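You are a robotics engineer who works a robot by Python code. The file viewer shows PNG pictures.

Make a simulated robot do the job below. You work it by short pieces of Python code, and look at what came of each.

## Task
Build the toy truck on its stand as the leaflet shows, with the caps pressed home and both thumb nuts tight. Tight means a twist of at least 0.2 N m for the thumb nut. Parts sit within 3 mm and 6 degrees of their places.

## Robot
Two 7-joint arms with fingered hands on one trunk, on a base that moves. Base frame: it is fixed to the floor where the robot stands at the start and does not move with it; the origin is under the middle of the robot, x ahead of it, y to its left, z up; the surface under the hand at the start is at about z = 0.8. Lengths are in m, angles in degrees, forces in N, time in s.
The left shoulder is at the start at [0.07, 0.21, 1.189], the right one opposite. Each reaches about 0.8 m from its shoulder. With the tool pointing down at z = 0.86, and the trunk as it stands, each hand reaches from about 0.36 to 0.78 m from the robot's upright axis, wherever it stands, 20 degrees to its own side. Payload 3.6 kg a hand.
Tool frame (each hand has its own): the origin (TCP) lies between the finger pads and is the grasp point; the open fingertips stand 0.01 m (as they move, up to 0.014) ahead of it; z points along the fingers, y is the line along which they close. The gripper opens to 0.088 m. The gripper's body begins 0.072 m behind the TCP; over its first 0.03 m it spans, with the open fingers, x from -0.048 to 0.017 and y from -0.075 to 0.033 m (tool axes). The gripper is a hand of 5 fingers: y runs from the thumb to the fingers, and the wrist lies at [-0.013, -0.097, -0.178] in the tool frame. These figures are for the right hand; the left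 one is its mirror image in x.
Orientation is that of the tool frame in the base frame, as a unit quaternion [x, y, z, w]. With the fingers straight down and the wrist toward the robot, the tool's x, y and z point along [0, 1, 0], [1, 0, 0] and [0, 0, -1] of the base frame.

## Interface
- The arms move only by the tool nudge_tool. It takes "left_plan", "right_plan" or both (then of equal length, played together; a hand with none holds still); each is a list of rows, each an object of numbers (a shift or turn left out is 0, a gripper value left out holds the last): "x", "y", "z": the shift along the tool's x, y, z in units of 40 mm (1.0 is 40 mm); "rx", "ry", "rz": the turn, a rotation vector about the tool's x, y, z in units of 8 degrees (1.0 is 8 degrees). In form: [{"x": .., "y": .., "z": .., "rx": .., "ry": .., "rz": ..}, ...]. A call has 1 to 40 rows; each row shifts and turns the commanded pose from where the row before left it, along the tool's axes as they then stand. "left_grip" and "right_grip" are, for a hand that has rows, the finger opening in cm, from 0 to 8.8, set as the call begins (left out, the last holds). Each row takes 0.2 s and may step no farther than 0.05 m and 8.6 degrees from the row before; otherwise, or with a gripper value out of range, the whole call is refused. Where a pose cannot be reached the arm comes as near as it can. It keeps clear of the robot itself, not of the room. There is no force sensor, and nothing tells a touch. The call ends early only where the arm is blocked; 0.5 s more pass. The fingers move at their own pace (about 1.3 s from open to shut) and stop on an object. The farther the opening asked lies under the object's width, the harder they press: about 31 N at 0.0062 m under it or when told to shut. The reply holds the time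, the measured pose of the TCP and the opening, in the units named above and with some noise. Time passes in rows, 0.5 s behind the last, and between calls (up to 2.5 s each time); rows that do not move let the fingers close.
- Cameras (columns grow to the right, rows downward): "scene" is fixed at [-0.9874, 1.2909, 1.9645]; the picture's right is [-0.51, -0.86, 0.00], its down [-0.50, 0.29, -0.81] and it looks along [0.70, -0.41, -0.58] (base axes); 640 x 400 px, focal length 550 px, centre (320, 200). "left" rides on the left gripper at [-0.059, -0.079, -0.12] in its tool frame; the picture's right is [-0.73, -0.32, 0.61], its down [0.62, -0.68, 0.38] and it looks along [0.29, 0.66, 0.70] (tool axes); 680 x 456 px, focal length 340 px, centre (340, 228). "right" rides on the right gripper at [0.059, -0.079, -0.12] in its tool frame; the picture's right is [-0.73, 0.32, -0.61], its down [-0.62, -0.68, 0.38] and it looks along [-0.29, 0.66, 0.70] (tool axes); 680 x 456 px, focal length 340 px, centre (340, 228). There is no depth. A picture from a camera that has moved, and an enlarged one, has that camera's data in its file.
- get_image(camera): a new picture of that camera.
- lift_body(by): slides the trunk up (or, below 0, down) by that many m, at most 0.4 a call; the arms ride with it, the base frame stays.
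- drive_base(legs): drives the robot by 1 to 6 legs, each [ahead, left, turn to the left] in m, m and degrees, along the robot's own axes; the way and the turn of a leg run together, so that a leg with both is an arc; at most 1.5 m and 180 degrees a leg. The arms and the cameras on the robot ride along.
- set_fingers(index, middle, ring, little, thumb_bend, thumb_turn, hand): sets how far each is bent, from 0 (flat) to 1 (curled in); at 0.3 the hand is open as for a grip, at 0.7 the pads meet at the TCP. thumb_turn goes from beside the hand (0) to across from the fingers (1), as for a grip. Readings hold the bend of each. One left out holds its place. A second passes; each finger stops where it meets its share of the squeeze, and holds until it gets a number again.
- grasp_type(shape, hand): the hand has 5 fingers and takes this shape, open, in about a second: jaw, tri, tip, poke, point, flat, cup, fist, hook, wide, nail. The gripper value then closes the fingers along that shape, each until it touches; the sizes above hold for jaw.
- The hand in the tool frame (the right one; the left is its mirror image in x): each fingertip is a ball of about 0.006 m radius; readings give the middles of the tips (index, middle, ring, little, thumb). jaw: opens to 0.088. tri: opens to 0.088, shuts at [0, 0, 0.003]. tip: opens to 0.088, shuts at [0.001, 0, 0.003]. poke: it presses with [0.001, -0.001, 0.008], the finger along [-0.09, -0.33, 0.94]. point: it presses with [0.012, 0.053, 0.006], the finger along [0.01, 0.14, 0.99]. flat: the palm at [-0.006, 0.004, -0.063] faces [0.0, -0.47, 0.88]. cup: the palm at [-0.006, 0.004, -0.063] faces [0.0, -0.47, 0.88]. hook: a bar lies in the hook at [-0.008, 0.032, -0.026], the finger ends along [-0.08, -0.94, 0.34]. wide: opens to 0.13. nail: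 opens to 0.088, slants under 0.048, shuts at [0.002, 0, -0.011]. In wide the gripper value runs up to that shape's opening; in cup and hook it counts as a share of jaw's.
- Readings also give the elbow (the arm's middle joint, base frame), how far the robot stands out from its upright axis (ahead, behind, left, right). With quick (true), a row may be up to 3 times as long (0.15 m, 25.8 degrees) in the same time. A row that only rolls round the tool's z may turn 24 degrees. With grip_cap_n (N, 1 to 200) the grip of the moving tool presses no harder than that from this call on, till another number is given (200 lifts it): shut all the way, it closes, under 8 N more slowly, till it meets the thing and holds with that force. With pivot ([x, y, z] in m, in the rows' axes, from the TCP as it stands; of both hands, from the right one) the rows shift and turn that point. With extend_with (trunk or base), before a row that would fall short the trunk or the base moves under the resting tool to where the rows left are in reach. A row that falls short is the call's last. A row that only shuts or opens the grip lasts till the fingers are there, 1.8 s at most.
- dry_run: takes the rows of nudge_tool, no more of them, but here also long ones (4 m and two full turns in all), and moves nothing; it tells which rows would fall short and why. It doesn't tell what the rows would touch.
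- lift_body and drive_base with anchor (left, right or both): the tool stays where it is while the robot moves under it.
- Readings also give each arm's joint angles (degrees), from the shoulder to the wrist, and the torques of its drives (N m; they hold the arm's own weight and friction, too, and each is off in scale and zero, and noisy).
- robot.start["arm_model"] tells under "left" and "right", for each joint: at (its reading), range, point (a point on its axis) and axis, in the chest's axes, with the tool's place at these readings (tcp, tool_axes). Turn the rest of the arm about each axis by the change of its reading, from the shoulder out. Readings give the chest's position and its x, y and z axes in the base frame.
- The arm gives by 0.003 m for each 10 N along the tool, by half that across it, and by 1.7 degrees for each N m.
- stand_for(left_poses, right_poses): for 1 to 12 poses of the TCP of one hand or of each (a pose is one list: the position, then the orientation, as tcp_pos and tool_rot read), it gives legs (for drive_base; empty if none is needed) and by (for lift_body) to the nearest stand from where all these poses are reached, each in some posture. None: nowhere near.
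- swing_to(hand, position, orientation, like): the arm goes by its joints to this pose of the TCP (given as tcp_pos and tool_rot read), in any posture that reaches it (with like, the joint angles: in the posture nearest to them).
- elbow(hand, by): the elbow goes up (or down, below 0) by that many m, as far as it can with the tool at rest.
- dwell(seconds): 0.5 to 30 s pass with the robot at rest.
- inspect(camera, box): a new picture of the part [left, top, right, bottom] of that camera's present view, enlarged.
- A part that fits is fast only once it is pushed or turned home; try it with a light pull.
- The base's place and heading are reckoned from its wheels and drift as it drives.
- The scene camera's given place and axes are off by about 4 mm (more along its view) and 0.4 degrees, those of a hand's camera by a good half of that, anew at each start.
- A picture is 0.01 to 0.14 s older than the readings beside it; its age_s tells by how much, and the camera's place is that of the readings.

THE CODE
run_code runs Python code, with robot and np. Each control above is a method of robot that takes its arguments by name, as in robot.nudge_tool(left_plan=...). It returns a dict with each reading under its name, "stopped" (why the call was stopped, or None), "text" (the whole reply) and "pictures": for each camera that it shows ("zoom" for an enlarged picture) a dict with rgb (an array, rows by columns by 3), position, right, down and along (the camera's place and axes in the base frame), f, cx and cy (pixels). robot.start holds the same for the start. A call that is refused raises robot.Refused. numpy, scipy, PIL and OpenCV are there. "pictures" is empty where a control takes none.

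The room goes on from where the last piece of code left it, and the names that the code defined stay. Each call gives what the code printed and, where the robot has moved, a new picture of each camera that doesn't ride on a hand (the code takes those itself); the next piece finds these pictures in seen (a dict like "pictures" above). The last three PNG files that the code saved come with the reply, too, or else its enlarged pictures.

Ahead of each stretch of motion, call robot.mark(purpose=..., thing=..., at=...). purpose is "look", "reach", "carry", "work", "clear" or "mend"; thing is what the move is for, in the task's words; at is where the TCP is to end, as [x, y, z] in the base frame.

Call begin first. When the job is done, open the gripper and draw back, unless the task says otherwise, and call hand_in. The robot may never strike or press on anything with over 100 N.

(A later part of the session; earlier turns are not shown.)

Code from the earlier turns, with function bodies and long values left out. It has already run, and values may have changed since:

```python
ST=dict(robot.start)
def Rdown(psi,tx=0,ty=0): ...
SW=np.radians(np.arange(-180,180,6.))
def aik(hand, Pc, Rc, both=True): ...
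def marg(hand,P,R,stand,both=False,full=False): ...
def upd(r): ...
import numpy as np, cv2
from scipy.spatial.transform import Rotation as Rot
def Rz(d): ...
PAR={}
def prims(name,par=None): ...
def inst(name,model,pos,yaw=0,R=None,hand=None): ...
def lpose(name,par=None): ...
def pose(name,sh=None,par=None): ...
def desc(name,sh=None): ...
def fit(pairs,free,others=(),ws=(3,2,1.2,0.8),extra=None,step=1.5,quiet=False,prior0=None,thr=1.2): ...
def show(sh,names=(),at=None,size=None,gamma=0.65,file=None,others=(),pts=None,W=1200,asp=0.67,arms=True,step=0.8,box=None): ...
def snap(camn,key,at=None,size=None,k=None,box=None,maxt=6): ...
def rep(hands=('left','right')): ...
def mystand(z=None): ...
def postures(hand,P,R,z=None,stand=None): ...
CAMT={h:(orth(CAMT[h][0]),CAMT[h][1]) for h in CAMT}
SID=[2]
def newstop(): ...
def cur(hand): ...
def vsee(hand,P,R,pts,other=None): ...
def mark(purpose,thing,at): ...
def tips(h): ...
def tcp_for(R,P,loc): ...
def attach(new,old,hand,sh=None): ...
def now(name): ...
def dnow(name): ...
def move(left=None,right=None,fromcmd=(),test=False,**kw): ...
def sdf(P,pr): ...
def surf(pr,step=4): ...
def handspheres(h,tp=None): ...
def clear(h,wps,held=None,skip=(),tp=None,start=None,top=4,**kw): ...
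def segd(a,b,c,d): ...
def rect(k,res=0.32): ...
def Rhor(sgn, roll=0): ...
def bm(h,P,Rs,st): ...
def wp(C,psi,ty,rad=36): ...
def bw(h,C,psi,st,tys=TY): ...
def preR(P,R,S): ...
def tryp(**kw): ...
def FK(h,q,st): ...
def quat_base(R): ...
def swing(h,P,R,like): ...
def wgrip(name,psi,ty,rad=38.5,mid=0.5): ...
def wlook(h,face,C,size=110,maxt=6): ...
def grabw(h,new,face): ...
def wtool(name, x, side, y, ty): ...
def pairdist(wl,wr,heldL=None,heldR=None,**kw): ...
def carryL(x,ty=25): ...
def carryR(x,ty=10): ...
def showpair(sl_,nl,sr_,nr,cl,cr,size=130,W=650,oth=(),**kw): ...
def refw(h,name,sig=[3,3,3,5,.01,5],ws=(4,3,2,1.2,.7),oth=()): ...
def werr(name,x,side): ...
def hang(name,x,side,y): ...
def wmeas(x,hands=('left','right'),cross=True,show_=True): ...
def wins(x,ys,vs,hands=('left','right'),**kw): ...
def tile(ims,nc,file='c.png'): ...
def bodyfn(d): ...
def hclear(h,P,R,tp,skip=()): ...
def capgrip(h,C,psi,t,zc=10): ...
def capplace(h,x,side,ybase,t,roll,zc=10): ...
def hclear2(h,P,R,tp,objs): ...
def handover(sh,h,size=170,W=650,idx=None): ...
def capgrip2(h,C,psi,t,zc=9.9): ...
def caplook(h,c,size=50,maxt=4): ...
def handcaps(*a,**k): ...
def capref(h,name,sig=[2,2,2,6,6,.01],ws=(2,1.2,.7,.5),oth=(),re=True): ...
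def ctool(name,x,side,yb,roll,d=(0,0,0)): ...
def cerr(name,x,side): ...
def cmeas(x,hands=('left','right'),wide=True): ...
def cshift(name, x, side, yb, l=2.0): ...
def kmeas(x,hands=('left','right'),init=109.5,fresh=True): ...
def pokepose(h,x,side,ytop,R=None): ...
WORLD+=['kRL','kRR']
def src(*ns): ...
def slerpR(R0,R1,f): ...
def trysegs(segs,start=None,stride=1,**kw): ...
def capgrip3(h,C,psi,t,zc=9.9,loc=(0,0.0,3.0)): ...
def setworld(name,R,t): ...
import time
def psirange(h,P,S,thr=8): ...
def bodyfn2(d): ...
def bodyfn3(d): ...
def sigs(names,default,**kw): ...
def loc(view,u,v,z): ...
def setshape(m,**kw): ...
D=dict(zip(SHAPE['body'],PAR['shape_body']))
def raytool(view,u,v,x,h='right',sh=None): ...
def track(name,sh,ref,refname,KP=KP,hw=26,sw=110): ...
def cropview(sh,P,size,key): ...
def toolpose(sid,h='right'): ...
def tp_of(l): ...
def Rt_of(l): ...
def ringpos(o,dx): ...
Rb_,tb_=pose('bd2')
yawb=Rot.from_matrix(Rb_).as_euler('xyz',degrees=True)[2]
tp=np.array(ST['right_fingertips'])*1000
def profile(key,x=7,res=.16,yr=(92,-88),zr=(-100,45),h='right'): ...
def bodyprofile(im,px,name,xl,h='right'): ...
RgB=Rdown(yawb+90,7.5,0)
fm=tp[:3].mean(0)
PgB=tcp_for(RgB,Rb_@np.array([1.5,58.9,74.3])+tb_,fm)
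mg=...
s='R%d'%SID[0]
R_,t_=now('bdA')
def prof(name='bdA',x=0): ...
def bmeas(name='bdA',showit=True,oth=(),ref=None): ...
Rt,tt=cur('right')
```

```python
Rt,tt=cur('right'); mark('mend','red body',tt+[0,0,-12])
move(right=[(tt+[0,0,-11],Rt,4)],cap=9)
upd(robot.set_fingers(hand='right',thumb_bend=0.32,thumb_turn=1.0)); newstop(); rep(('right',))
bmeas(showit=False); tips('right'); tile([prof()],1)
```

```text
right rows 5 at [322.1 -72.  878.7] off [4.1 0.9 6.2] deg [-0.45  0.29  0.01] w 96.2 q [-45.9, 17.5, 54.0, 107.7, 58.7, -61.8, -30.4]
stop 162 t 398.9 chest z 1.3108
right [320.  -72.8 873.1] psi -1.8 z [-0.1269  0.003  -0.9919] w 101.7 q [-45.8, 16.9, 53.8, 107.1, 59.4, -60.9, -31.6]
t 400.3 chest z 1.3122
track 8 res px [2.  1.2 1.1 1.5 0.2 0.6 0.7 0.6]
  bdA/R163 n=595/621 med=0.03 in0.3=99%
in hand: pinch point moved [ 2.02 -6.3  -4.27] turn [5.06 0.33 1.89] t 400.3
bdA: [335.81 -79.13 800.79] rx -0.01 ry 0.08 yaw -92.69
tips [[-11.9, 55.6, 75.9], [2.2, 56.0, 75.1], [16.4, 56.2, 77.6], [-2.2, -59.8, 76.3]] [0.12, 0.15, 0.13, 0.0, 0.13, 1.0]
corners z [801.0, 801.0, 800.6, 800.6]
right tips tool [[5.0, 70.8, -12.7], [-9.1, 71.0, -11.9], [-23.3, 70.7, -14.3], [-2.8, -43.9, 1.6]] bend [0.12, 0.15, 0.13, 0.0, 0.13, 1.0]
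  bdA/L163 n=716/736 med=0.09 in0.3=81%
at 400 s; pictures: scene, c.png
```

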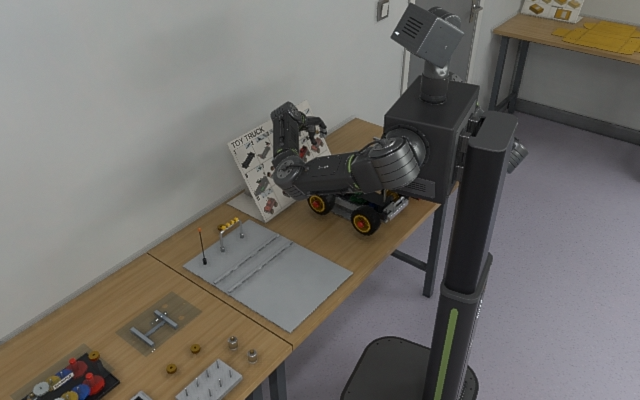

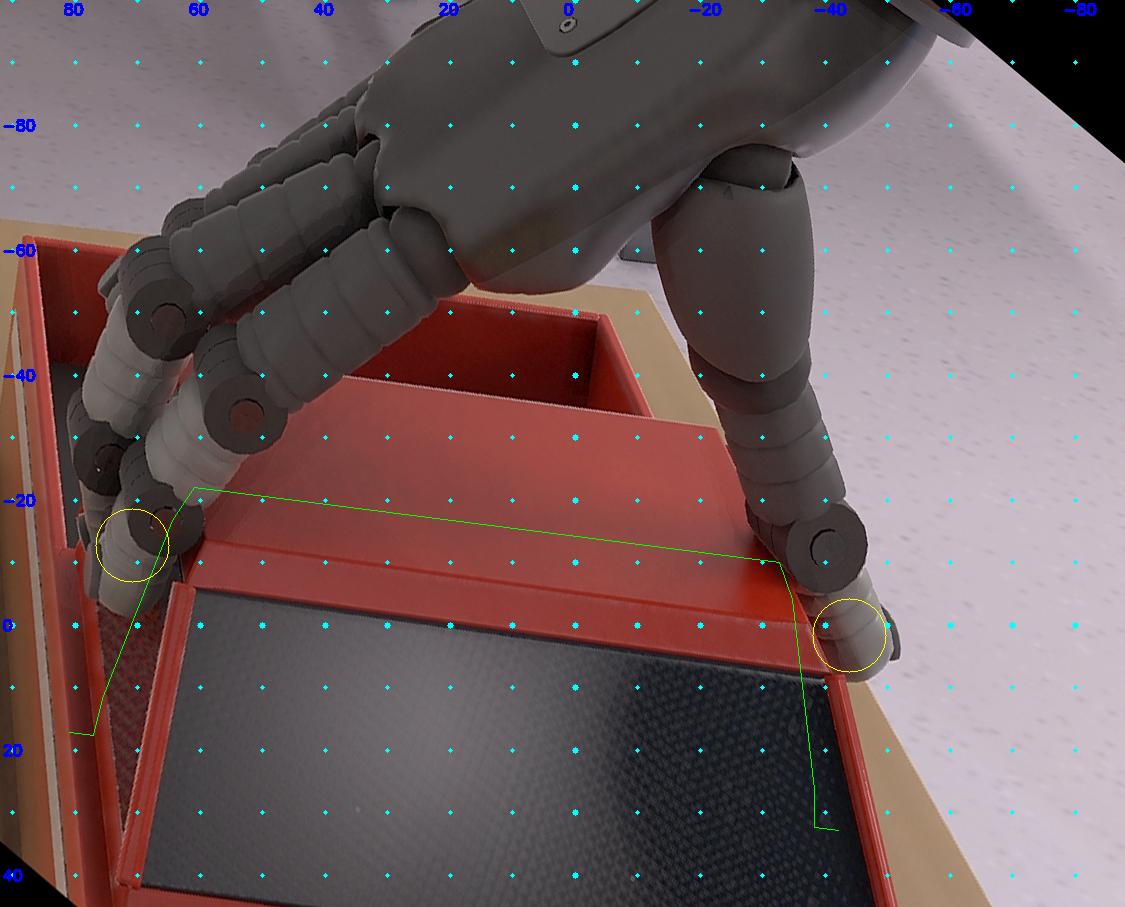

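```python
R_,t_=now('bdA'); yawb=Rot.from_matrix(R_).as_euler('xyz',degrees=True)[2]; inst('bd3','body',[t_[0],t_[1],800.5],R=Rz(yawb)); print(desc('bd3'))
def cabgrip(var,th,zf=72.5):
    # returns tool pose in the body's frame; the pinch line falls th deg from the windscreen to the rear window
    nf=np.array([-(D['wz1']-D['wz0']),0,D['wx1']-D['wx0']]); nf/=np.linalg.norm(nf); nr=np.array([D['wz1']-D['wz0'],0,D['bx0']-D['bx1']]); nr/=np.linalg.norm(nr)
    cf=np.array([np.interp(zf,[D['wz0'],D['wz1']],[D['wx0'],D['wx1']]),0,zf]); d=np.array([np.cos(np.radians(th)),0,-np.sin(np.radians(th))])
    L=(np.array([D['bx0'],0,D['wz0']])-cf)@nr/(d@nr); cr=cf+d*L; a,b=cf+nf*5,cr+nr*5; y=(b-a)/np.linalg.norm(b-a)
    if var=='A': y=-y
    x=np.cross(y,[0,0,-1.]); x/=np.linalg.norm(x); z=np.cross(x,y); R=np.array([x,y,z]).T
    return (a+b)/2-z*2.3,R,cf,cr,np.linalg.norm(b-a)
for var in 'AB':
  for th in (12,15):
    Pl,Rl,cf,cr,span=cabgrip(var,th); print(var,th,Pl.round(1),Rl[:,2].round(2),cf.round(1),cr.round(1),'span %.1f'%span)
    for z in (1.31,1.40):
        o=[]
        for c,yw in (((336,-79,800),-92),((336,-79,890),-92),((380,20,940),-65),((410,130,956),-35),((419,262,956),0),((419,262,905),0),((419,262,889),0)):
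            Rb=Rz(yw); o.append(int(marg('right',(Rb@Pl+c)/1000,Rb@Rl,mystand(z))))
        print('   ',z,o)
```

```text
bd3: [335.81 -79.13 800.5 ]  rx 0.00 ry 0.00 yaw -92.69
A 12 [ 6.   0.  69.2] [-0.21 -0.   -0.98] [-30.2   0.   72.5] [40.1  0.  57.6] span 81.0
    1.31 [2, 2, 5, 7, 1, 4, 5]
    1.4 [-11, 2, 6, 5, 6, 8, 8]
A 15 [ 6.4  0.  67.2] [-0.26 -0.   -0.97] [-30.2   0.   72.5] [40.7  0.  53.5] span 82.5
    1.31 [-1, 0, 2, 6, 0, 2, 3]
    1.4 [-22, -1, 3, 3, 3, 5, 5]
B 12 [ 6.   0.  69.2] [-0.21  0.   -0.98] [-30.2   0.   72.5] [40.1  0.  57.6] span 81.0
    1.31 [26, 21, 5, -2, -4, 1, 3]
    1.4 [23, 26, 15, 7, 6, 14, 16]
B 15 [ 6.4  0.  67.2] [-0.26  0.   -0.97] [-30.2   0.   72.5] [40.7  0.  53.5] span 82.5
    1.31 [29, 22, 7, -1, -2, 2, 4]
    1.4 [26, 29, 17, 8, 7, 15, 18]
at 400 s; pictures: none, as the robot has not moved
```

```python
Pl,Rl,cf,cr,span=cabgrip('B',15.0,73.0); Rb_,tb_=pose('bd3'); PgB,RgB=Rb_@Pl+tb_,Rb_@Rl; print(Pl.round(1),cf.round(1),cr.round(1),span,PgB.round(1))
Rt,tt=cur('right')
wr=[(tt+[0,0,30],Rt,14),(np.array([330,-78,912.]),slerpR(Rt,RgB,.5)),(PgB+[0,-4,42],RgB)]
print(tryp(right=wr,wmax=8.3)); print(ST['right_joint angles'])
for P,R in ((wr[1][0],wr[1][1]),(PgB,RgB)): print(postures('right',P,R)); print()
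for c,yw in (((336,-79,890),-92),((380,20,940),-65),((410,130,956),-35),((419,262,956),0),((419,262,889),0)):
    Rb=Rz(yw); print(c,postures('right',Rb@Pl+c,Rb@Rl,z=1.4).replace('\n      ',' | '))
```

```text
[ 6.6  0.  67.8] [-29.7   0.   73. ] [40.6  0.  54.1] 81.97607739705983 [335.5 -85.7 868.3]
OK n=15 
[-45.8, 16.9, 53.8, 107.1, 59.4, -60.9, -31.6]
m14 q[86, 29, 133, 118, -36, -65, -110] el[386, 43, 1273]
      m14 q[-52, 24, 50, 118, 36, -67, 36] el[-73, 65, 1129]
      m15 q[126, 57, 131, 118, -33, -40, -154] el[262, -59, 1385]
      m14 q[86, 29, 133, 118, 144, 65, 70] el[386, 43, 1273]
      m14 q[-52, 24, 50, 118, -144, 67, -144] el[-73, 65, 1129]
      m15 q[126, 57, 131, 118, 147, 40, 26] el[262, -59, 1385]
      m26 q[24, 110, -97, 118, 2, -29, 141] el[92, -89, 1384]
      m11 q[-54, 123, -49, 118, -33, -40, -154] el[262, -59, 1385]
      m14 q[85, 125, -132, 118, -148, 39, -95] el[-30, -55, 1307]
      m14 q[-47, 120, -52, 118, 150, 37, 19] el[239, -68, 1391]

m23 q[60, 5, 121, 109, -41, -58, -28] el[383, 155, 1147]
      m7 q[-57, 45, 33, 109, 33, -74, 103] el[-32, -18, 1179]
      m8 q[161, 77, 124, 109, 39, -35, 161] el[158, -96, 1348]
      m22 q[64, 8, 124, 109, 138, 54, 148] el[391, 142, 1165]
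      m7 q[-57, 45, 33, 109, -147, 74, -77] el[-32, -18, 1179]
      m11 q[146, 74, 135, 109, -144, 32, -12] el[181, -92, 1353]
      m2 q[130, 143, -144, 109, 29, -79, 94] el[-36, 12, 1142]
      m28 q[54, 102, -117, 109, 43, -45, 143] el[92, -97, 1323]
      m7 q[-59, 117, -33, 109, 22, -25, -164] el[249, -72, 1357]
      m2 q[130, 143, -144, 109, -151, 79, -86] el[-36, 12, 1142]
      m26 q[54, 102, -117, 109, -137, 45, -37] el[92, -97, 1323]

(336, -79, 890) m23 q[60, 6, 121, 110, -41, -58, -29] el[384, 155, 1236] | m7 q[-57, 44, 34, 110, 33, -74, 102] el[-33, -18, 1267] | m7 q[162, 77, 123, 110, 39, -35, 160] el[157, -96, 1438] | m0 q[122, 63, 147, 110, 21, -25, -164] el[248, -72, 1447] | m22 q[64, 8, 124, 110, 138, 55, 147] el[392, 142, 1254] | m7 q[-57, 44, 34, 110, -147, 74, -78] el[-33, -18, 1267] | m12 q[147, 74, 134, 110, -144, 32, -12] el[180, -92, 1443] | m2 q[130, 143, -144, 110, 29, -79, 93] el[-37, 12, 1230] | m29 q[54, 102, -116, 110, 42, -45, 143] el[91, -97, 1412] | m7 q[-58, 117, -33, 110, 21, -25, -164] el[248, -72, 1447] | m2 q[130, 143, -144, 110, -151, 79, -87] el[-37, 12, 1230] | m26 q[54, 102, -116, 110, -138, 45, -37] el[91, -97, 1412]
(380, 20, 940) m17 q[80, -6, 127, 127, -36, -57, -65] el[428, 217, 1328] | m4 q[-61, 56, 30, 127, 33, -76, 99] el[3, -54, 1301] | m6 q[154, 69, 141, 127, 31, -45, 152] el[189, -85, 1471] | m17 q[80, -6, 127, 127, 144, 57, 115] el[428, 217, 1328] | m4 q[-61, 56, 30, 127, -147, 76, -81] el[3, -54, 1301] | m6 q[154, 69, 141, 127, -149, 45, -28] el[189, -85, 1471] | m17 q[-26, 111, -39, 127, 31, -45, 152] el[189, -85, 1471] | m7 q[-58, 137, -30, 127, 6, -34, -158] el[325, -10, 1492] | m17 q[1, 104, -60, 127, -146, 51, -41] el[142, -95, 1448]
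(410, 130, 956) m4 q[94, -18, 139, 135, -28, -55, -96] el[427, 287, 1400] | m8 q[-46, 86, 3, 135, 31, -69, 108] el[135, -97, 1365] | m4 q[94, -18, 139, 135, 152, 55, 84] el[427, 287, 1400] | m8 q[-46, 86, 3, 135, -149, 69, -72] el[135, -97, 1365] | m8 q[-56, 134, -11, 135, 18, -45, 163] el[319, -14, 1495] | m8 q[-51, 118, -7, 135, -154, 52, -38] el[259, -63, 1466]
(419, 262, 956) m7 q[87, 63, -131, 136, 30, -66, 105] el[286, -55, 1371] | m7 q[87, 63, -131, 136, -150, 66, -75] el[286, -55, 1371]
(419, 262, 889) m18 q[71, 59, -125, 126, 21, -62, 107] el[292, -42, 1325] | m5 q[62, 62, -115, 126, -159, 64, -78] el[272, -49, 1309]
at 400 s; pictures: scene
```

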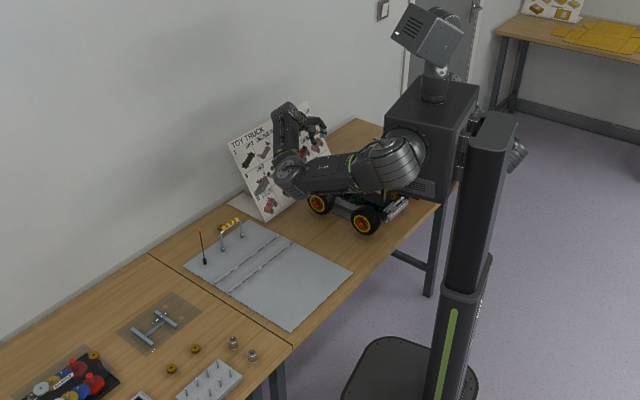

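```python
def margmap(h,poses,S):
    ub,vb,zc,hd=S; Rb=Rz(hd); out=[]
    for P,R in poses:
        s,e=aik(h,Rb.T@(np.array(P)/1000-np.array([ub,vb,zc])),Rb.T@R,True)
        if s is None: out.append(None); continue
        Q,mg,el=s; n=len(SW); out.append((Q[:n],mg[:n],el[:n]+[ub,vb,zc]))
    return out
def pmap(h,poses,S,labels=None,st=2):
    for i,m in enumerate(margmap(h,poses,S)):
        if m is None: print('out'); continue
        print('%-22s'%(labels[i] if labels else i),''.join('.' if x<=0 else ('%d'%min(9,x//3)) for x in m[1][::st]))
way=[((336,-79,800),-92),((336,-79,850),-92),((350,-60,900),-85),((380,20,940),-65),((410,110,956),-40),((425,190,956),-20),((419,262,956),0),((419,262,905),0),((419,262,889),0)]
poses=[(Rz(yw)@Pl+c,Rz(yw)@Rl) for c,yw in way]; print(len(SW),SW[:3])
for S in (mystand(1.31),mystand(1.40),(0.0,0.40,1.40,11.3),(0.0,0.36,1.31,11.3)):
    print(S); pmap('right',[(tt,Rt),(wr[1][0],wr[1][1])]+poses,S,['now','half']+[str(w) for w in way],st=1)
```

```text
60 [-3.1416 -3.0369 -2.9322]
(np.float64(0.06079809493068438), np.float64(0.41890696061631577), 1.31, 11.3)
now                    20........................0234654310...................01111
half                   444443210....................01234310................0354444
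((336, -79, 800), -92) 112334567765432100.................01210.........21..0...000
((336, -79, 850), -92) 344556778654310.......................0............2..233333
((350, -60, 900), -85) 56666666664320......................................11.15555
((380, 20, 940), -65)  22222222222220.......................................120.222
((410, 110, 956), -40) .00000000...................................................
((425, 190, 956), -20) ............................................................
((419, 262, 956), 0)   ............................................................
((419, 262, 905), 0)   .............................................00000..........
((419, 262, 889), 0)   ............................................011111..........
(np.float64(0.06079809493068438), np.float64(0.41890696061631577), 1.4, 11.3)
now                    ...0...............0012345689876654322100.....10............
half                   ..0123433222111111111223344566776543210..........1..........
((336, -79, 800), -92) ...0123567877665544332222222223334456665555678642...........
((336, -79, 850), -92) .00123456876554322100.........000122343210......2...........
((350, -60, 900), -85) 11233456776543210..................00120.........220.0...000
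((380, 20, 940), -65)  0012334554332110.......................010.......120........
((410, 110, 956), -40) ....012210...............................0122...............
((425, 190, 956), -20) ..........................................012222............
((419, 262, 956), 0)   ...........................................0122222..........
((419, 262, 905), 0)   .......................................001123345531.........
((419, 262, 889), 0)   .....................................00011233445641.........
(0.0, 0.4, 1.4, 11.3)
now                    ...01100..........0012234567899998766554444457742...........
half                   ..012345654443322222222233344556678765443210...1............
((336, -79, 800), -92) ...0124568776655554332221111111122234456778999873...........
((336, -79, 850), -92) ..01234678766554322100............0012334566689.............
((350, -60, 900), -85) 0012345677655443210...................012320...0............
((380, 20, 940), -65)  ..0123454321100000.......................0121...............
((410, 110, 956), -40) .....0110.................................01235.............
((425, 190, 956), -20) ...........................................0234530..........
((419, 262, 956), 0)   ...........................................01245641.........
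((419, 262, 905), 0)   ........................................011234567520........
((419, 262, 889), 0)   ......................................00112345567531........
(0.0, 0.36, 1.31, 11.3)
now                    01210.....................0123457654320..........1521.....00
half                   12233455432100..................01123320..........331..00001
((336, -79, 800), -92) ..01234566543332210....................01232...0............
((336, -79, 850), -92) 11233456665443310........................0.......20........0
((350, -60, 900), -85) 2234456655433221..................................11000..011
((380, 20, 940), -65)  .001233210..................................................
((410, 110, 956), -40) ......0.......................................0.............
((425, 190, 956), -20) ..............................................0131..........
((419, 262, 956), 0)   ..............................................013331........
((419, 262, 905), 0)   .............................................0124531........
((419, 262, 889), 0)   .............................................01345310.......
at 400 s; pictures: none, as the robot has not moved
```

```python
def Ry_(a): return Rot.from_euler('y',a,degrees=True).as_matrix()
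def corridor(h,poses,S,i0=None,k=4):
    M=margmap(h,poses,S)
    if any(m is None for m in M): return -99,None
    n=len(SW); best=M[0][1].copy(); 
    for a,b in zip(M[:-1],M[1:]):
        nb=np.full(n,-99.)
        for d in range(-k,k+1):
            idx=(np.arange(n)-d)%n; c=np.minimum(best[idx],b[1]); dq=np.abs(b[0]-a[0][idx]).max(1); c[dq>60]=-99; nb=np.maximum(nb,c)
        best=nb
    return best.max(),best.argmax()
def dense(way,m=2):
    c=np.array([[*w[0],w[1]] for w in way],float); t=np.linspace(0,len(c)-1,(len(c)-1)*m+1); return [(np.array([np.interp(x,range(len(c)),c[:,j]) for j in range(3)]),np.interp(x,range(len(c)),c[:,3])) for x in t]
way2=[((336,-79,800),-92),((336,-79,850),-92),((360,-60,890),-80),((410,0,925),-55),((440,90,956),-30),((440,190,956),-10),((419,262,956),0),((419,262,905),0),((419,262,889),0)]
out=[]
for var in 'AB':
  for th in (10,15):
    Pl_,Rl_,_,_,_=cabgrip(var,th,73)
    for ty in (-40,-25,-12,0,12,25,40):
        o=[]
        for z in (1.31,1.40):
            for wy in (way,way2):
                ps=[(Rz(yw)@Pl_+c,Rz(yw)@Rl_@Ry_(ty)) for c,yw in dense(wy)]; o.append(int(corridor('right',ps,mystand(z))[0]))
        print(var,th,ty,o)
```

```text
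A 10 -40 [-3, -10, -11, -3]
A 10 -25 [-7, -12, 0, 0]
A 10 -12 [-9, -9, 0, 1]
A 10 0 [-10, -10, -99, -99]
A 10 12 [-21, -22, -99, -99]
A 10 25 [-20, -14, -99, -99]
A 10 40 [-99, -99, -99, -99]
A 15 -40 [-5, -12, -99, -99]
A 15 -25 [-9, -17, -99, -99]
A 15 -12 [-12, -16, -99, -99]
A 15 0 [-16, -16, -99, -99]
A 15 12 [-20, -21, -99, -99]
A 15 25 [-99, -99, -99, -99]
A 15 40 [-99, -99, -99, -99]
B 10 -40 [-9, -8, -3, -1]
B 10 -25 [-13, -12, -5, -2]
B 10 -12 [-17, -13, -6, 1]
B 10 0 [-6, -5, 2, 5]
B 10 12 [-5, -5, 5, 5]
B 10 25 [-3, -2, 8, 8]
B 10 40 [0, 1, 13, 14]
B 15 -40 [-12, -11, -5, -2]
B 15 -25 [-15, -14, -7, -2]
B 15 -12 [-16, -12, -3, 3]
B 15 0 [-6, -2, 4, 7]
B 15 12 [-2, -2, 7, 8]
B 15 25 [-1, 0, 10, 10]
B 15 40 [2, 3, 14, 15]
at 400 s; pictures: none, as the robot has not moved
```

```python
def needz(c,yw):
    Rb=Rz(yw); g=np.array([[x,y,0] for x in np.linspace(-165,165,12) for y in np.linspace(-77,77,6)])@Rb.T+[c[0],c[1],0]; z=852
    if ((g[:,1]>128)&(g[:,0]>265)&(g[:,0]<575)).any(): z=922
    if ((g[:,1]>240)&(g[:,0]>300)).any(): z=956
    if g[:,0].max()>618 and g[:,1].max()>80: return None
    return z
rng=np.random.default_rng(0)
Pl_,Rl_,_,_,_=cabgrip('B',15,73)
for ty in (0,12,22):
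    best=(-99,None); t0=time.time()
    for it in range(60):
        if best[1] is None or it<20: p=np.array([rng.uniform(340,450),rng.uniform(-80,-20),rng.uniform(-90,-30),rng.uniform(380,455),rng.uniform(0,80),rng.uniform(-50,10),rng.uniform(400,455),rng.uniform(130,200),rng.uniform(-25,15)])
        else: p=best[1]+rng.normal(0,1,9)*np.tile([15,15,8],3)
        wy=[((336,-79,800),-92),((336,-79,852),-92)]; ok=True
        for j in range(3):
            z=needz(p[3*j:3*j+2]+[0,25],p[3*j+2]); ok&=z is not None; wy.append(((p[3*j],p[3*j+1],z or 0),p[3*j+2]))
        if not ok: continue
        wy+=[((419,262,956),0),((419,262,889),0)]
        sc=corridor('right',[(Rz(yw)@Pl_+c,Rz(yw)@Rl_@Ry_(ty)) for c,yw in dense(wy,3)],mystand(1.4))[0]
        if sc>best[0]: best=(sc,p,wy)
    print(ty,'%.1f'%best[0],[(np.round(c).tolist(),round(y)) for c,y in best[2]],'%.0fs'%(time.time()-t0))
    pmap('right',[(Rz(yw)@Pl_+c,Rz(yw)@Rl_@Ry_(ty)) for c,yw in dense(best[2],2)],mystand(1.4),st=1)
```

```text
0 7.7 [([336, -79, 800], -92), ([336, -79, 852], -92), ([448.0, -39.0, 922.0], -51), ([432.0, 31.0, 922.0], -42), ([440.0, 167.0, 956.0], -13), ([419, 262, 956], 0), ([419, 262, 889], 0)] 1s
0                      ...0123567877665544332222222223334456665555678642...........
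1                      ..0123456787665433221110000001112234454332211125............
2                      .01123456876544321100..........00112343210......3...........
3                      0122345678765432100..............011234321......30..........
4                      11234567876432110.................012345531.....0..........0
5                      01123456765432100..................01234542.....0...........
6                      .0012345543221100..................001234431................
7                      ....0133210..........................001234552..............
8                      ......00................................0123444.............
9                      .........................................01233331...........
10                     ...........................................0122222..........
11                     .........................................0012334430.........
12                     .....................................00011233445641.........
12 8.2 [([336, -79, 800], -92), ([336, -79, 852], -92), ([385.0, -62.0, 922.0], -76), ([429.0, 21.0, 852.0], 2), ([415.0, 177.0, 956.0], -2), ([419, 262, 956], 0), ([419, 262, 889], 0)] 2s
0                      ....123457776655555555555566667787655443333320..1...........
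1                      ...012345766554444333333344445566654432110..................
2                      ..01234566544333222211122222334455543210.........1..........
3                      0112345654432211000......00011223444320...........110......0
4                      22344565432210................001234321............032111112
5                      0122332100.................01234567654320.......02.........0
6                      ..012210....................0123567999887767799.............
7                      ..012210.......................01235677665420...............
8                      ....00210..........................01233333331..............
9                      ......00............................012222222220............
10                     .....................................001222222222...........
11                     ...................................012234444444440..........
12                     ..............................00012234456666666652..........
22 9.9 [([336, -79, 800], -92), ([336, -79, 852], -92), ([354.0, -64.0, 852.0], -38), ([404.0, 39.0, 922.0], -44), ([431.0, 137.0, 956.0], -19), ([419, 262, 956], 0), ([419, 262, 889], 0)] 2s
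0                      ....012356666555444455567889998766544332220..14691..........
1                      ....0134555544444444455667788987654322100......53...........
2                      ...012344433333333334444556677765432100..........0..........
3                      ..011100.........001123345678876543210...........4..........
4                      .000...................0124567876543210..........1..........
5                      01110....................01234677643210..........341........
6                      011210.....................0123456654210..........020......0
7                      001110........................01345654320........2..........
8                      ..01110.........................01345555421.....1...........
9                      .....00..........................0123333333333..............
10                     ..................................01233333333333............
11                     ................................01234555555555552...........
12                     .............................012234566666666666641..........
at 400 s; pictures: none, as the robot has not moved
```

```python
Pl,Rl,cf,cr,span=cabgrip('B',14,73); Rl=Rl@Ry_(12); Pl=Pl+Rl[:,0]*5*0+np.array([0,5,0]); print(Pl.round(1),Rl.round(2))
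TPj=np.array([[5,41,3],[-9,41,3.5],[-23,41,1],[-36,40,-14],[0,-41,2]])/1000.; print((TPj*1000@Rl.T+Pl).round(1))
PR_lo=Pl+[419,262.5,906]; PR_hi=Pl+[419,262.5,956]
hF=np.array([313.8,262.5,951]); hR=np.array([523.8,262.5,926.5]); res=[]
CR,rr=handspheres('right',TPj); CL,rl=handspheres('left'); Qb=surf(prims('bobs'),10)
_sv=ST['right_fingertips']; ST['right_fingertips']=TPj.tolist()
for it in range(1500):
    psi,tx,ty=rng.uniform(-130,-50),rng.uniform(-30,15),rng.uniform(-30,30); C=np.array([rng.uniform(370,520),rng.uniform(350,460),rng.uniform(1130,1260)]); R=Rdown(psi,tx,ty); P=C-R@CAMT['left'][1]
    v=vsee('left',P,R,[hF,hR,hF+[0,15,0],hF+[0,-15,0],hF+[15,0,0],hR+[0,15,0],hR+[0,-15,0],hR+[15,0,0],hR+[-15,0,0]],other=(PR_lo,Rl))
    if any(x[3]!='ok' for x in v): continue
    W=CL@R.T+P; d=min((np.linalg.norm(W[:,None]-(CR@Rl.T+p)[None],axis=2)-rl[:,None]-rr[None]).min() for p in (PR_lo,PR_hi)); db=(sdf(W-[419,262.5,956],prims('bobs'))-rl).min()
    if min(d,db)<35: continue
    m=marg('left',P/1000,R,mystand(1.4)); ang=[np.degrees(np.arccos((C-h_)[2]/np.linalg.norm(C-h_))) for h_ in (hF,hR)]
    if m>12: res.append((max(ang),round(psi),round(tx),round(ty),P.round().tolist(),C.round().tolist(),int(m),int(d),int(db),np.round(ang).tolist(),v[:2]))
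ST['right_fingertips']=_sv
res.sort(key=lambda x:x[0])
for r in res[:10]: print(r[1:])
```

```text
[ 6.4  5.  68.4] [[ 0.05  0.97 -0.24]
 [ 0.98  0.    0.21]
 [ 0.2  -0.25 -0.95]]
[[ 45.7  10.5  56.6]
 [ 44.9  -3.1  53.3]
 [ 44.8 -17.3  52.8]
 [ 46.7 -33.1  64.7]
 [-33.8   5.4  76.6]]
(-90, 10, -1, [500.0, 345.0, 1118.0], [443.0, 402.0, 1251.0], 22, 54, 74, [32.0, 26.0], [(576, 101, 355, 'ok'), (390, 259, 362, 'ok')])
(-103, 6, 7, [526.0, 301.0, 1131.0], [471.0, 383.0, 1251.0], 15, 56, 96, [33.0, 22.0], [(623, 71, 359, 'ok'), (464, 286, 350, 'ok')])
(-74, -3, 2, [464.0, 362.0, 1133.0], [380.0, 427.0, 1247.0], 37, 61, 88, [31.0, 34.0], [(643, 170, 345, 'ok'), (416, 278, 387, 'ok')])
(-85, -23, -9, [460.0, 332.0, 1168.0], [409.0, 450.0, 1256.0], 39, 50, 115, [35.0, 34.0], [(653, 318, 370, 'ok'), (431, 430, 395, 'ok')])
(-67, 3, -26, [484.0, 359.0, 1121.0], [454.0, 426.0, 1259.0], 32, 68, 82, [35.0, 28.0], [(574, 266, 375, 'ok'), (352, 290, 376, 'ok')])
(-105, 8, 3, [516.0, 315.0, 1111.0], [469.0, 393.0, 1237.0], 16, 41, 73, [35.0, 24.0], [(568, 76, 350, 'ok'), (422, 284, 341, 'ok')])
(-74, 4, -3, [472.0, 398.0, 1113.0], [402.0, 450.0, 1242.0], 38, 85, 88, [36.0, 35.0], [(587, 119, 357, 'ok'), (378, 229, 386, 'ok')])
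(-94, -4, -4, [504.0, 337.0, 1140.0], [460.0, 427.0, 1259.0], 26, 67, 99, [36.0, 28.0], [(601, 170, 378, 'ok'), (423, 321, 376, 'ok')])
(-100, 7, 6, [524.0, 303.0, 1093.0], [464.0, 379.0, 1214.0], 15, 35, 67, [36.0, 25.0], [(631, 39, 324, 'ok'), (442, 276, 316, 'ok')])
(-103, -4, 4, [506.0, 327.0, 1145.0], [460.0, 428.0, 1255.0], 26, 59, 103, [36.0, 28.0], [(603, 135, 375, 'ok'), (456, 323, 372, 'ok')])
at 400 s; pictures: none, as the robot has not moved
```

```python
Rb_,tb_=pose('bd3'); PgB,RgB=Rb_@Pl+tb_,Rb_@Rl
mark('mend','red body',PgB)
move(right=[],rg=125,n=0,cap=20)
upd(robot.lift_body(by=1.399-ST['chest position'][2])); newstop(); rep(); tips('right')
Rt,tt=cur('right')
wr=[(np.array([330,-80,935.]),slerpR(Rt,RgB,.6)),(PgB-RgB[:,2]*34,RgB)]
wy=[((336,-79,852),-92),((375,-55,885),-65),((420,20,925),-35),((425,165,956),-8),((419,262,956),0)]
wc=[(Rz(yw)@Pl+c,Rz(yw)@Rl) for c,yw in wy]; wd=[(Pl+[419,262,889],Rl)]
trysegs([{'right':wr},{'right':[(PgB,RgB)]},{'right':wc},{'right':wd}],stride=2)
pmap('right',[(tt,Rt)]+wr+[(PgB,RgB)]+wc+wd,mystand(),st=1)
```

```text
right rows 1 at [320.2 -72.1 872.2] off [ 0.2  0.6 -0.9] deg [ 0.05  0.18 -0.03] w 123.9 q [-45.8, 16.9, 53.8, 107.1, 59.3, -60.9, -31.6]
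stop 164 t 401.2 chest z 1.3122
left [ 550.6  310.6 1153.2] psi -79.9 z [-0.1211 -0.285  -0.9508] w 33.6 q [61.3, -1.5, -65.3, 69.0, 90.3, -60.8, -35.5]
right [319.8 -72.7 958. ] psi -1.9 z [-0.1283  0.0043 -0.9917] w 124.3 q [-45.6, 16.8, 53.9, 107.2, 59.2, -61.2, -31.6]
t 402.8 chest z 1.3953
right tips tool [[5.0, 68.2, -9.7], [-8.6, 69.5, -9.2], [-23.5, 69.6, -11.5], [-0.8, -68.3, -10.9]] bend [0.15, 0.17, 0.14, 0.01, 0.0, 1.0]
[15, 1, 18, 2] 19 every row is in reach
0                      20........................0234654310...................01111
1                      .0112221100000..000011223345667654310.............020.......
2                      ..001234666554443333333333344455665432100.......0...........
3                      ...0123457776555545555555555666777655443332320..1...........
4                      ..01234566554433222211112222233445543210.........1..........
5                      012234543221000..........001223445643210...........10......0
6                      1123343210.....................0123565421........220......00
7                      ....01221..........................0123333333...............
8                      ......................................01222222222...........
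9                      ..............................00012233455555555552..........
at 403 s; pictures: scene
```

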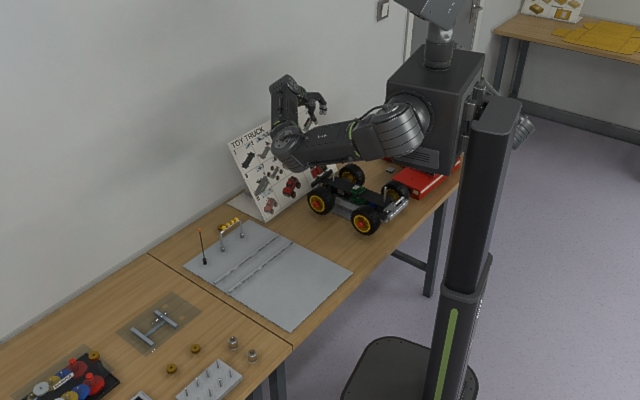

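```python
s='R%d'%SID[0]; snap('right',s,box=[0,100,440,456],maxt=9); track('bd3',s,'R151','bd')
fit([('bd3',s)],{'pose_bd3':[3,3,.5,.1,.1,3]},ws=(1.5,1.0,.7,.5),others=['bd3']); print(desc('bd3'))
Rb_,tb_=pose('bd3'); inst('bo','bobs',tb_,R=Rb_); PgB,RgB=Rb_@Pl+tb_,Rb_@Rl
wr=[(np.array([330,-80,935.]),slerpR(Rt,RgB,.6)),(PgB-RgB[:,2]*34,RgB)]
_sv=ST['right_fingertips']; ST['right_fingertips']=TPj.tolist()
for P,R in (((490,335,1145),Rdown(-80,-10,-10)),((490,345,1130),Rdown(-80,-5,-10)),((485,350,1125),Rdown(-78,0,-8))): print(vsee('left',P,R,[hF,hR,hF+[0,-15,0],hR+[15,0,0],hR+[0,-15,0]],other=(PR_lo,Rl)),(np.array(P)+R@CAMT['left'][1]).round())
ST['right_fingertips']=_sv
WORLD.append('bo'); clear('right',wr); TPw=np.array([[5,54,0],[-9,54,1],[-23,54,-2],[-37,52,-18],[0,-54,-1]])/1000.; clear('right',[(PgB,RgB)],start=(RgB,wr[-1][0]),tp=TPw); WORLD.remove('bo')
print((TPw*1000@Rl.T+Pl).round(1))
```

```text
track 8 res px [ 0.9  8.4 10.7  0.2 24.7 17.1 15.5 21.9]
  bd3/R165 n=488/944 med=0.20 in0.3=70%
bd3: [327.39 -82.48 817.84]  rx -2.95 ry -4.74 yaw -93.89
[(650, 251, 369, 'ok'), (420, 349, 380, 'ok'), (636, 238, 376, 'ok'), (407, 354, 384, 'ok'), (417, 336, 387, 'ok')] [ 436.  427. 1258.]
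[(624, 217, 364, 'ok'), (402, 318, 374, 'ok'), (611, 204, 371, 'ok'), (390, 323, 378, 'ok'), (399, 305, 381, 'ok')] [ 438.  427. 1252.]
[(615, 192, 358, 'ok'), (394, 292, 374, 'ok'), (603, 179, 365, 'ok'), (381, 297, 378, 'ok'), (390, 280, 380, 'ok')] [ 428.  419. 1253.]
clear: hand-bo 33.4 @24/45 [5.0, 68.0, -10.0]
clear: hand-bo 11.1 @3/3 [-9.0, 54.0, 1.0]; hand-table 68.5 @3/3 [-9.0, 54.0, 1.0]; hand-tray 95.6 @3/3 [5.0, 54.0, 0.0]
[[ 59.1   9.9  56.2]
 [ 58.1  -3.6  52.5]
 [ 58.1 -17.9  52.5]
 [ 59.3 -34.9  65.3]
 [-45.7   4.8  82.6]]
at 403 s; pictures: 2466_zoom.png, 2467_zoom.png, 2468_zoom.png
```

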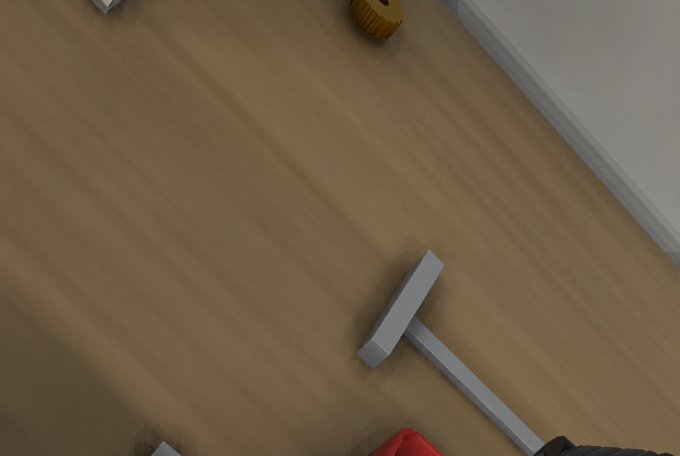

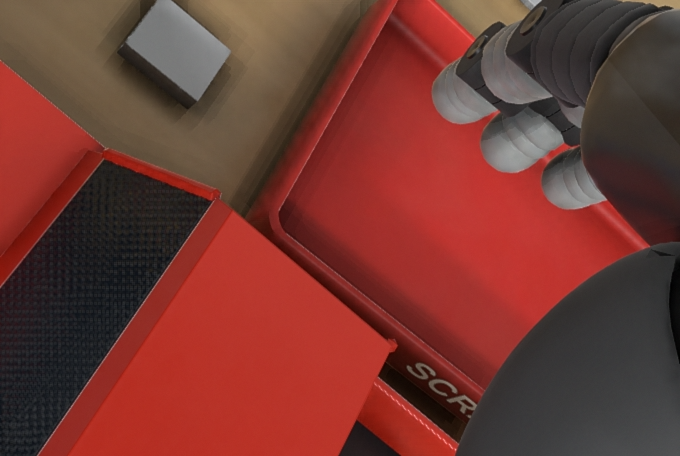

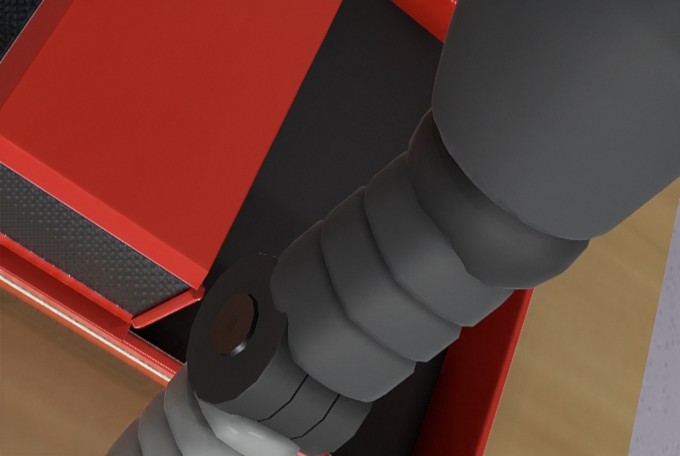

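```python
inst('bd3','body',[335.81,-79.13,800.5],R=Rz(-92.69))
fit([('bd3',s)],{'pose_bd3':[3,3,1,.1,.1,3]},ws=(3,2,1.2,.7,.5),others=['bd3']); print(desc('bd3'))
show(s,['bd3'],W=900,step=3,file='c'); None
```

```text
bd3/R165 n=945/990 med=0.05 in0.3=93%
bd3: [334.61 -79.13 800.42]  rx -0.01 ry 0.03 yaw -92.71
at 403 s; pictures: c.png
```

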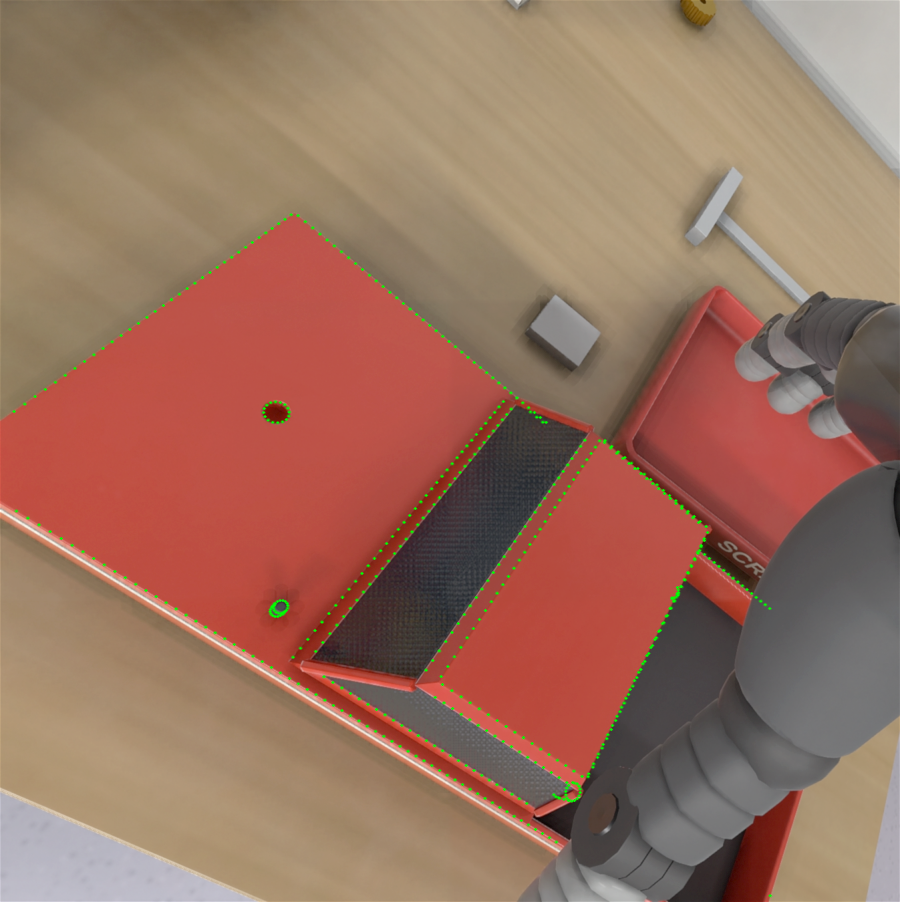

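```python
Rb_,tb_=pose('bd3'); PgB,RgB=Rb_@Pl+tb_,Rb_@Rl
wr=[(np.array([330,-80,935.]),slerpR(Rt,RgB,.6)),(PgB-RgB[:,2]*34,RgB),(PgB,RgB,11)]
mark('reach','red body',PgB)
move(right=wr,rg=90,wmax=8.2)
s='R%d'%SID[0]; snap('right',s,box=[60,60,680,456],maxt=12); k='err_%d_right'%SID[0]
fit([('bd3',s)],{k:[.05,.05,.05,2,2,2]},ws=(3,2,1.2,.7),others=['bd3']); print(PAR[k].round(2)); print(((tips('right')-tb_)@Rb_).round(1).tolist())
show(s,['bd3'],W=1200,step=3,file='c'); None
```

```text
right rows 17 at [339.8 -86.5 870.6] off [ 0.5 -0.6  1.7] deg [-0.26  0.11  0.15] w 88.6 q [-32.1, 11.9, 42.7, 97.1, 10.9, -62.1, 75.8]
stop 166 t 406.6 chest z 1.396
  bd3/R166 n=568/589 med=0.05 in0.3=96%
[-0.03  0.    0.05 -0.13  0.62 -0.42]
right tips tool [[5.2, 49.5, 3.2], [-9.2, 49.9, 2.6], [-23.0, 52.3, 0.2], [0.7, -52.2, 1.9]] bend [0.3, 0.29, 0.29, 0.3, 0.26, 0.97]
[[54.0, 11.3, 55.9], [53.8, -3.0, 53.5], [56.1, -16.9, 52.4], [57.0, -34.0, 67.0], [-44.7, 6.3, 80.6]]
at 407 s; pictures: scene, c.png
```

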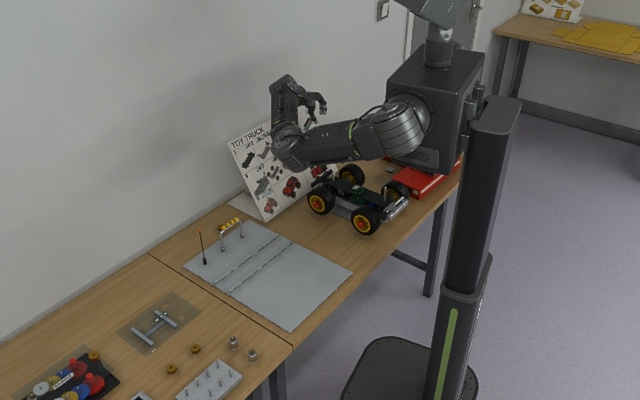

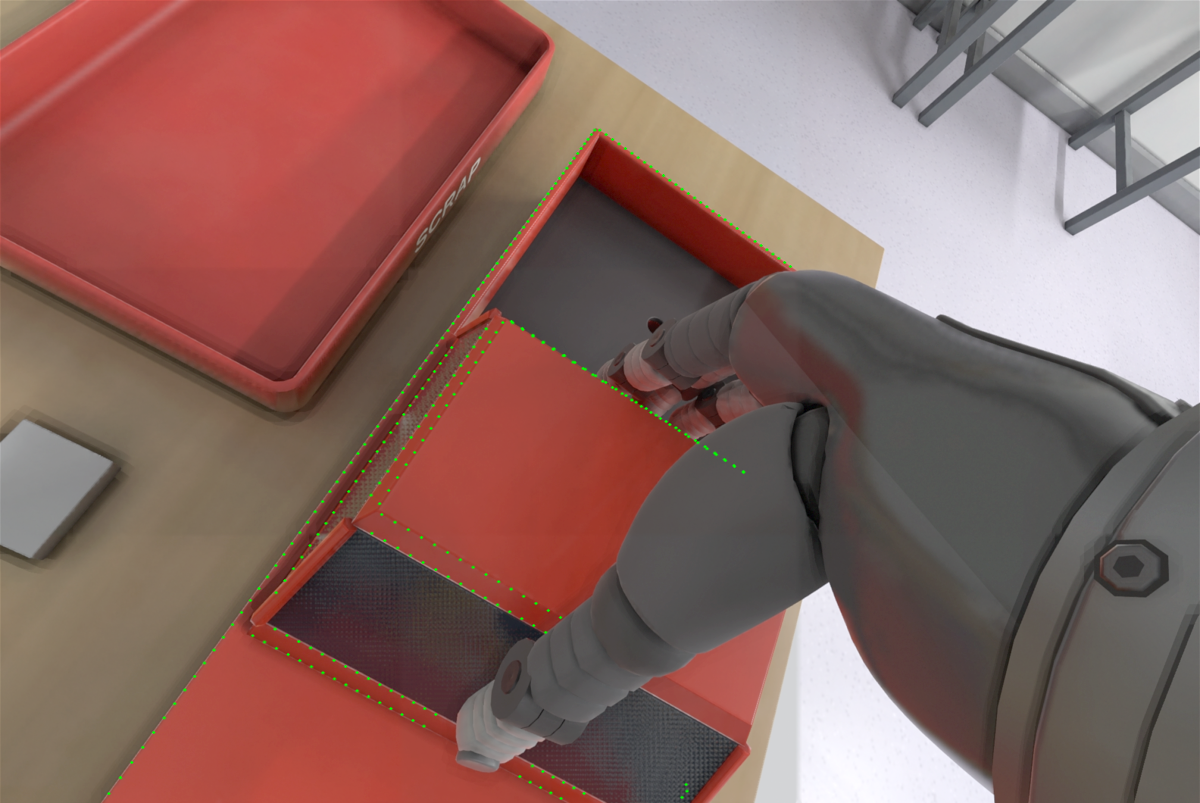

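```python
move(right=[],rg=0,cap=20,n=0)
attach('bdA','bd3','right','R166')
KP2=np.array([(150,62,D['h']),(D['wx1'],D['wy1']-1,D['wz1']),(D['wx0'],D['wy0']-2,D['wz0']),(D['bx1'],D['wy1'],D['wz1']+2),(D['wx1'],-D['wy1']+1,D['wz1']),(D['bx0'],D['wy0'],D['wz0']),(148,60,D['zb'])],float)
def bmeas(name='bdA',showit=True,oth=(),ref=('R166','bd3'),trk=True):
    s='R%d'%SID[0]; snap('right',s,box=[60,60,680,456],maxt=12); R0,t0=lpose(name); R0=R0.copy(); t0=t0.copy()
    if trk: track(name,s,*ref,KP=KP2,hw=20,sw=70)
    fit([(name,s)],{'pose_'+name:[3,3,3,3,3,3]},ws=(2,1.5,1.0,.7,.5),others=[name]+list(oth)); R1,t1=lpose(name); c=np.array([6,0,68.])
    print('in hand: pinch point moved',(R1@c+t1-R0@c-t0).round(2),'turn',np.degrees(Rot.from_matrix(R1@R0.T).as_rotvec()).round(2),'t',ST['t']); print(dnow(name))
    R_,t_=now(name); Rt,tt=cur('right'); print('tips',((np.array(ST['right_fingertips'])*1000@Rt.T+tt-t_)@R_).round(1).tolist(),ST['right_bend'])
    print('corners z',[round(float((R_@np.array(c)+t_)[2]),1) for c in ([-150,62,0],[-150,-62,0],[150,62,0],[150,-62,0])])
    if showit: tile([show(s,[name],W=1000,step=3,file=False)],1)
    return s
bmeas(); print(ST['right_joint torques'])
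```

```text
right rows 1 at [339.4 -86.1 871.8] off [-0.3 -0.2  1.6] deg [-0.04 -0.05 -0.03] w 72.3 q [-32.2, 11.9, 42.7, 97.2, 11.0, -62.2, 75.7]
stop 167 t 408.1 chest z 1.3961
track 7 res px [0.6 1.  0.1 0.7 0.2 1.8 0. ]
  bdA/R167 n=599/623 med=0.05 in0.3=97%
in hand: pinch point moved [ 0.13  1.22 -1.12] turn [-0.17  0.22  0.94] t 408.1
bdA: [334.54 -80.54 801.22] rx -0.03 ry 0.06 yaw -93.69
tips [[43.8, 12.3, 56.7], [43.9, -2.2, 55.8], [43.3, -17.2, 56.5], [45.5, -31.7, 65.4], [-32.7, 6.3, 77.1]] [0.37, 0.39, 0.39, 0.41, 0.39, 0.98]
corners z [801.4, 801.4, 801.0, 801.1]
[-3.33, 6.75, 3.18, 2.38, -0.24, 0.17, -0.09]
at 408 s; pictures: scene, c.png
```

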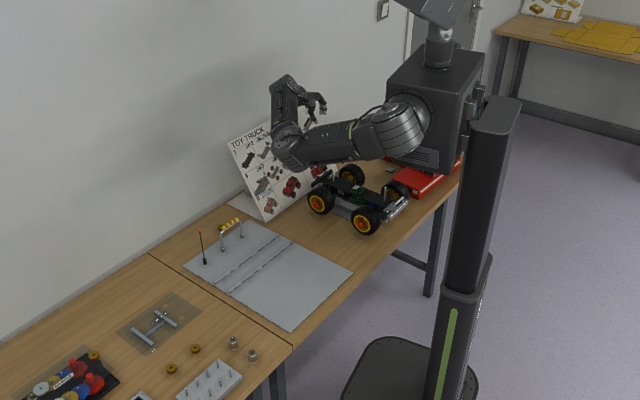

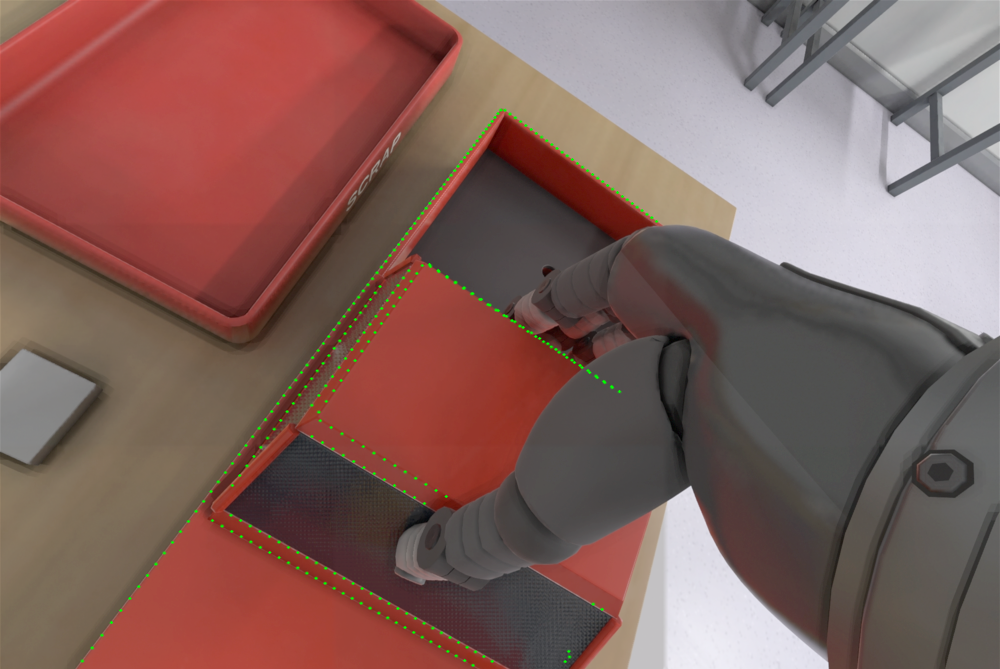

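```python
Rt,tt=cur('right'); mark('carry','red body',Pl+[419,262,889])
move(right=[(tt+[0,0,12],Rt,4)],hold=1)
bmeas(); print(ST['right_joint torques'])
```

```text
right rows 6 at [339.5 -85.9 879.7] off [ 0.1  0.2 -4.1] deg [0.04 0.11 0.04] w 65.2 q [-32.8, 11.9, 43.3, 99.3, 11.4, -63.8, 75.7]
stop 168 t 409.5 chest z 1.396
track 7 res px [0.8 0.5 0.8 1.  0.5 0.9 1.1]
  bdA/R168 n=598/618 med=0.05 in0.3=97%
in hand: pinch point moved [-1.53  0.22  7.94] turn [-0.45  1.48  1.81] t 409.5
bdA: [336.08 -78.78 801.26] rx 0.85 ry 0.06 yaw -95.82
tips [[41.7, 13.0, 65.7], [41.9, -1.5, 65.1], [41.8, -15.5, 65.9], [45.2, -30.1, 73.0], [-28.5, 4.5, 83.8]] [0.41, 0.42, 0.43, 0.44, 0.43, 0.99]
corners z [802.3, 800.5, 802.0, 800.2]
[-3.03, 6.49, 3.54, 3.85, -0.25, 0.36, -0.07]
at 410 s; pictures: scene, c.png
```

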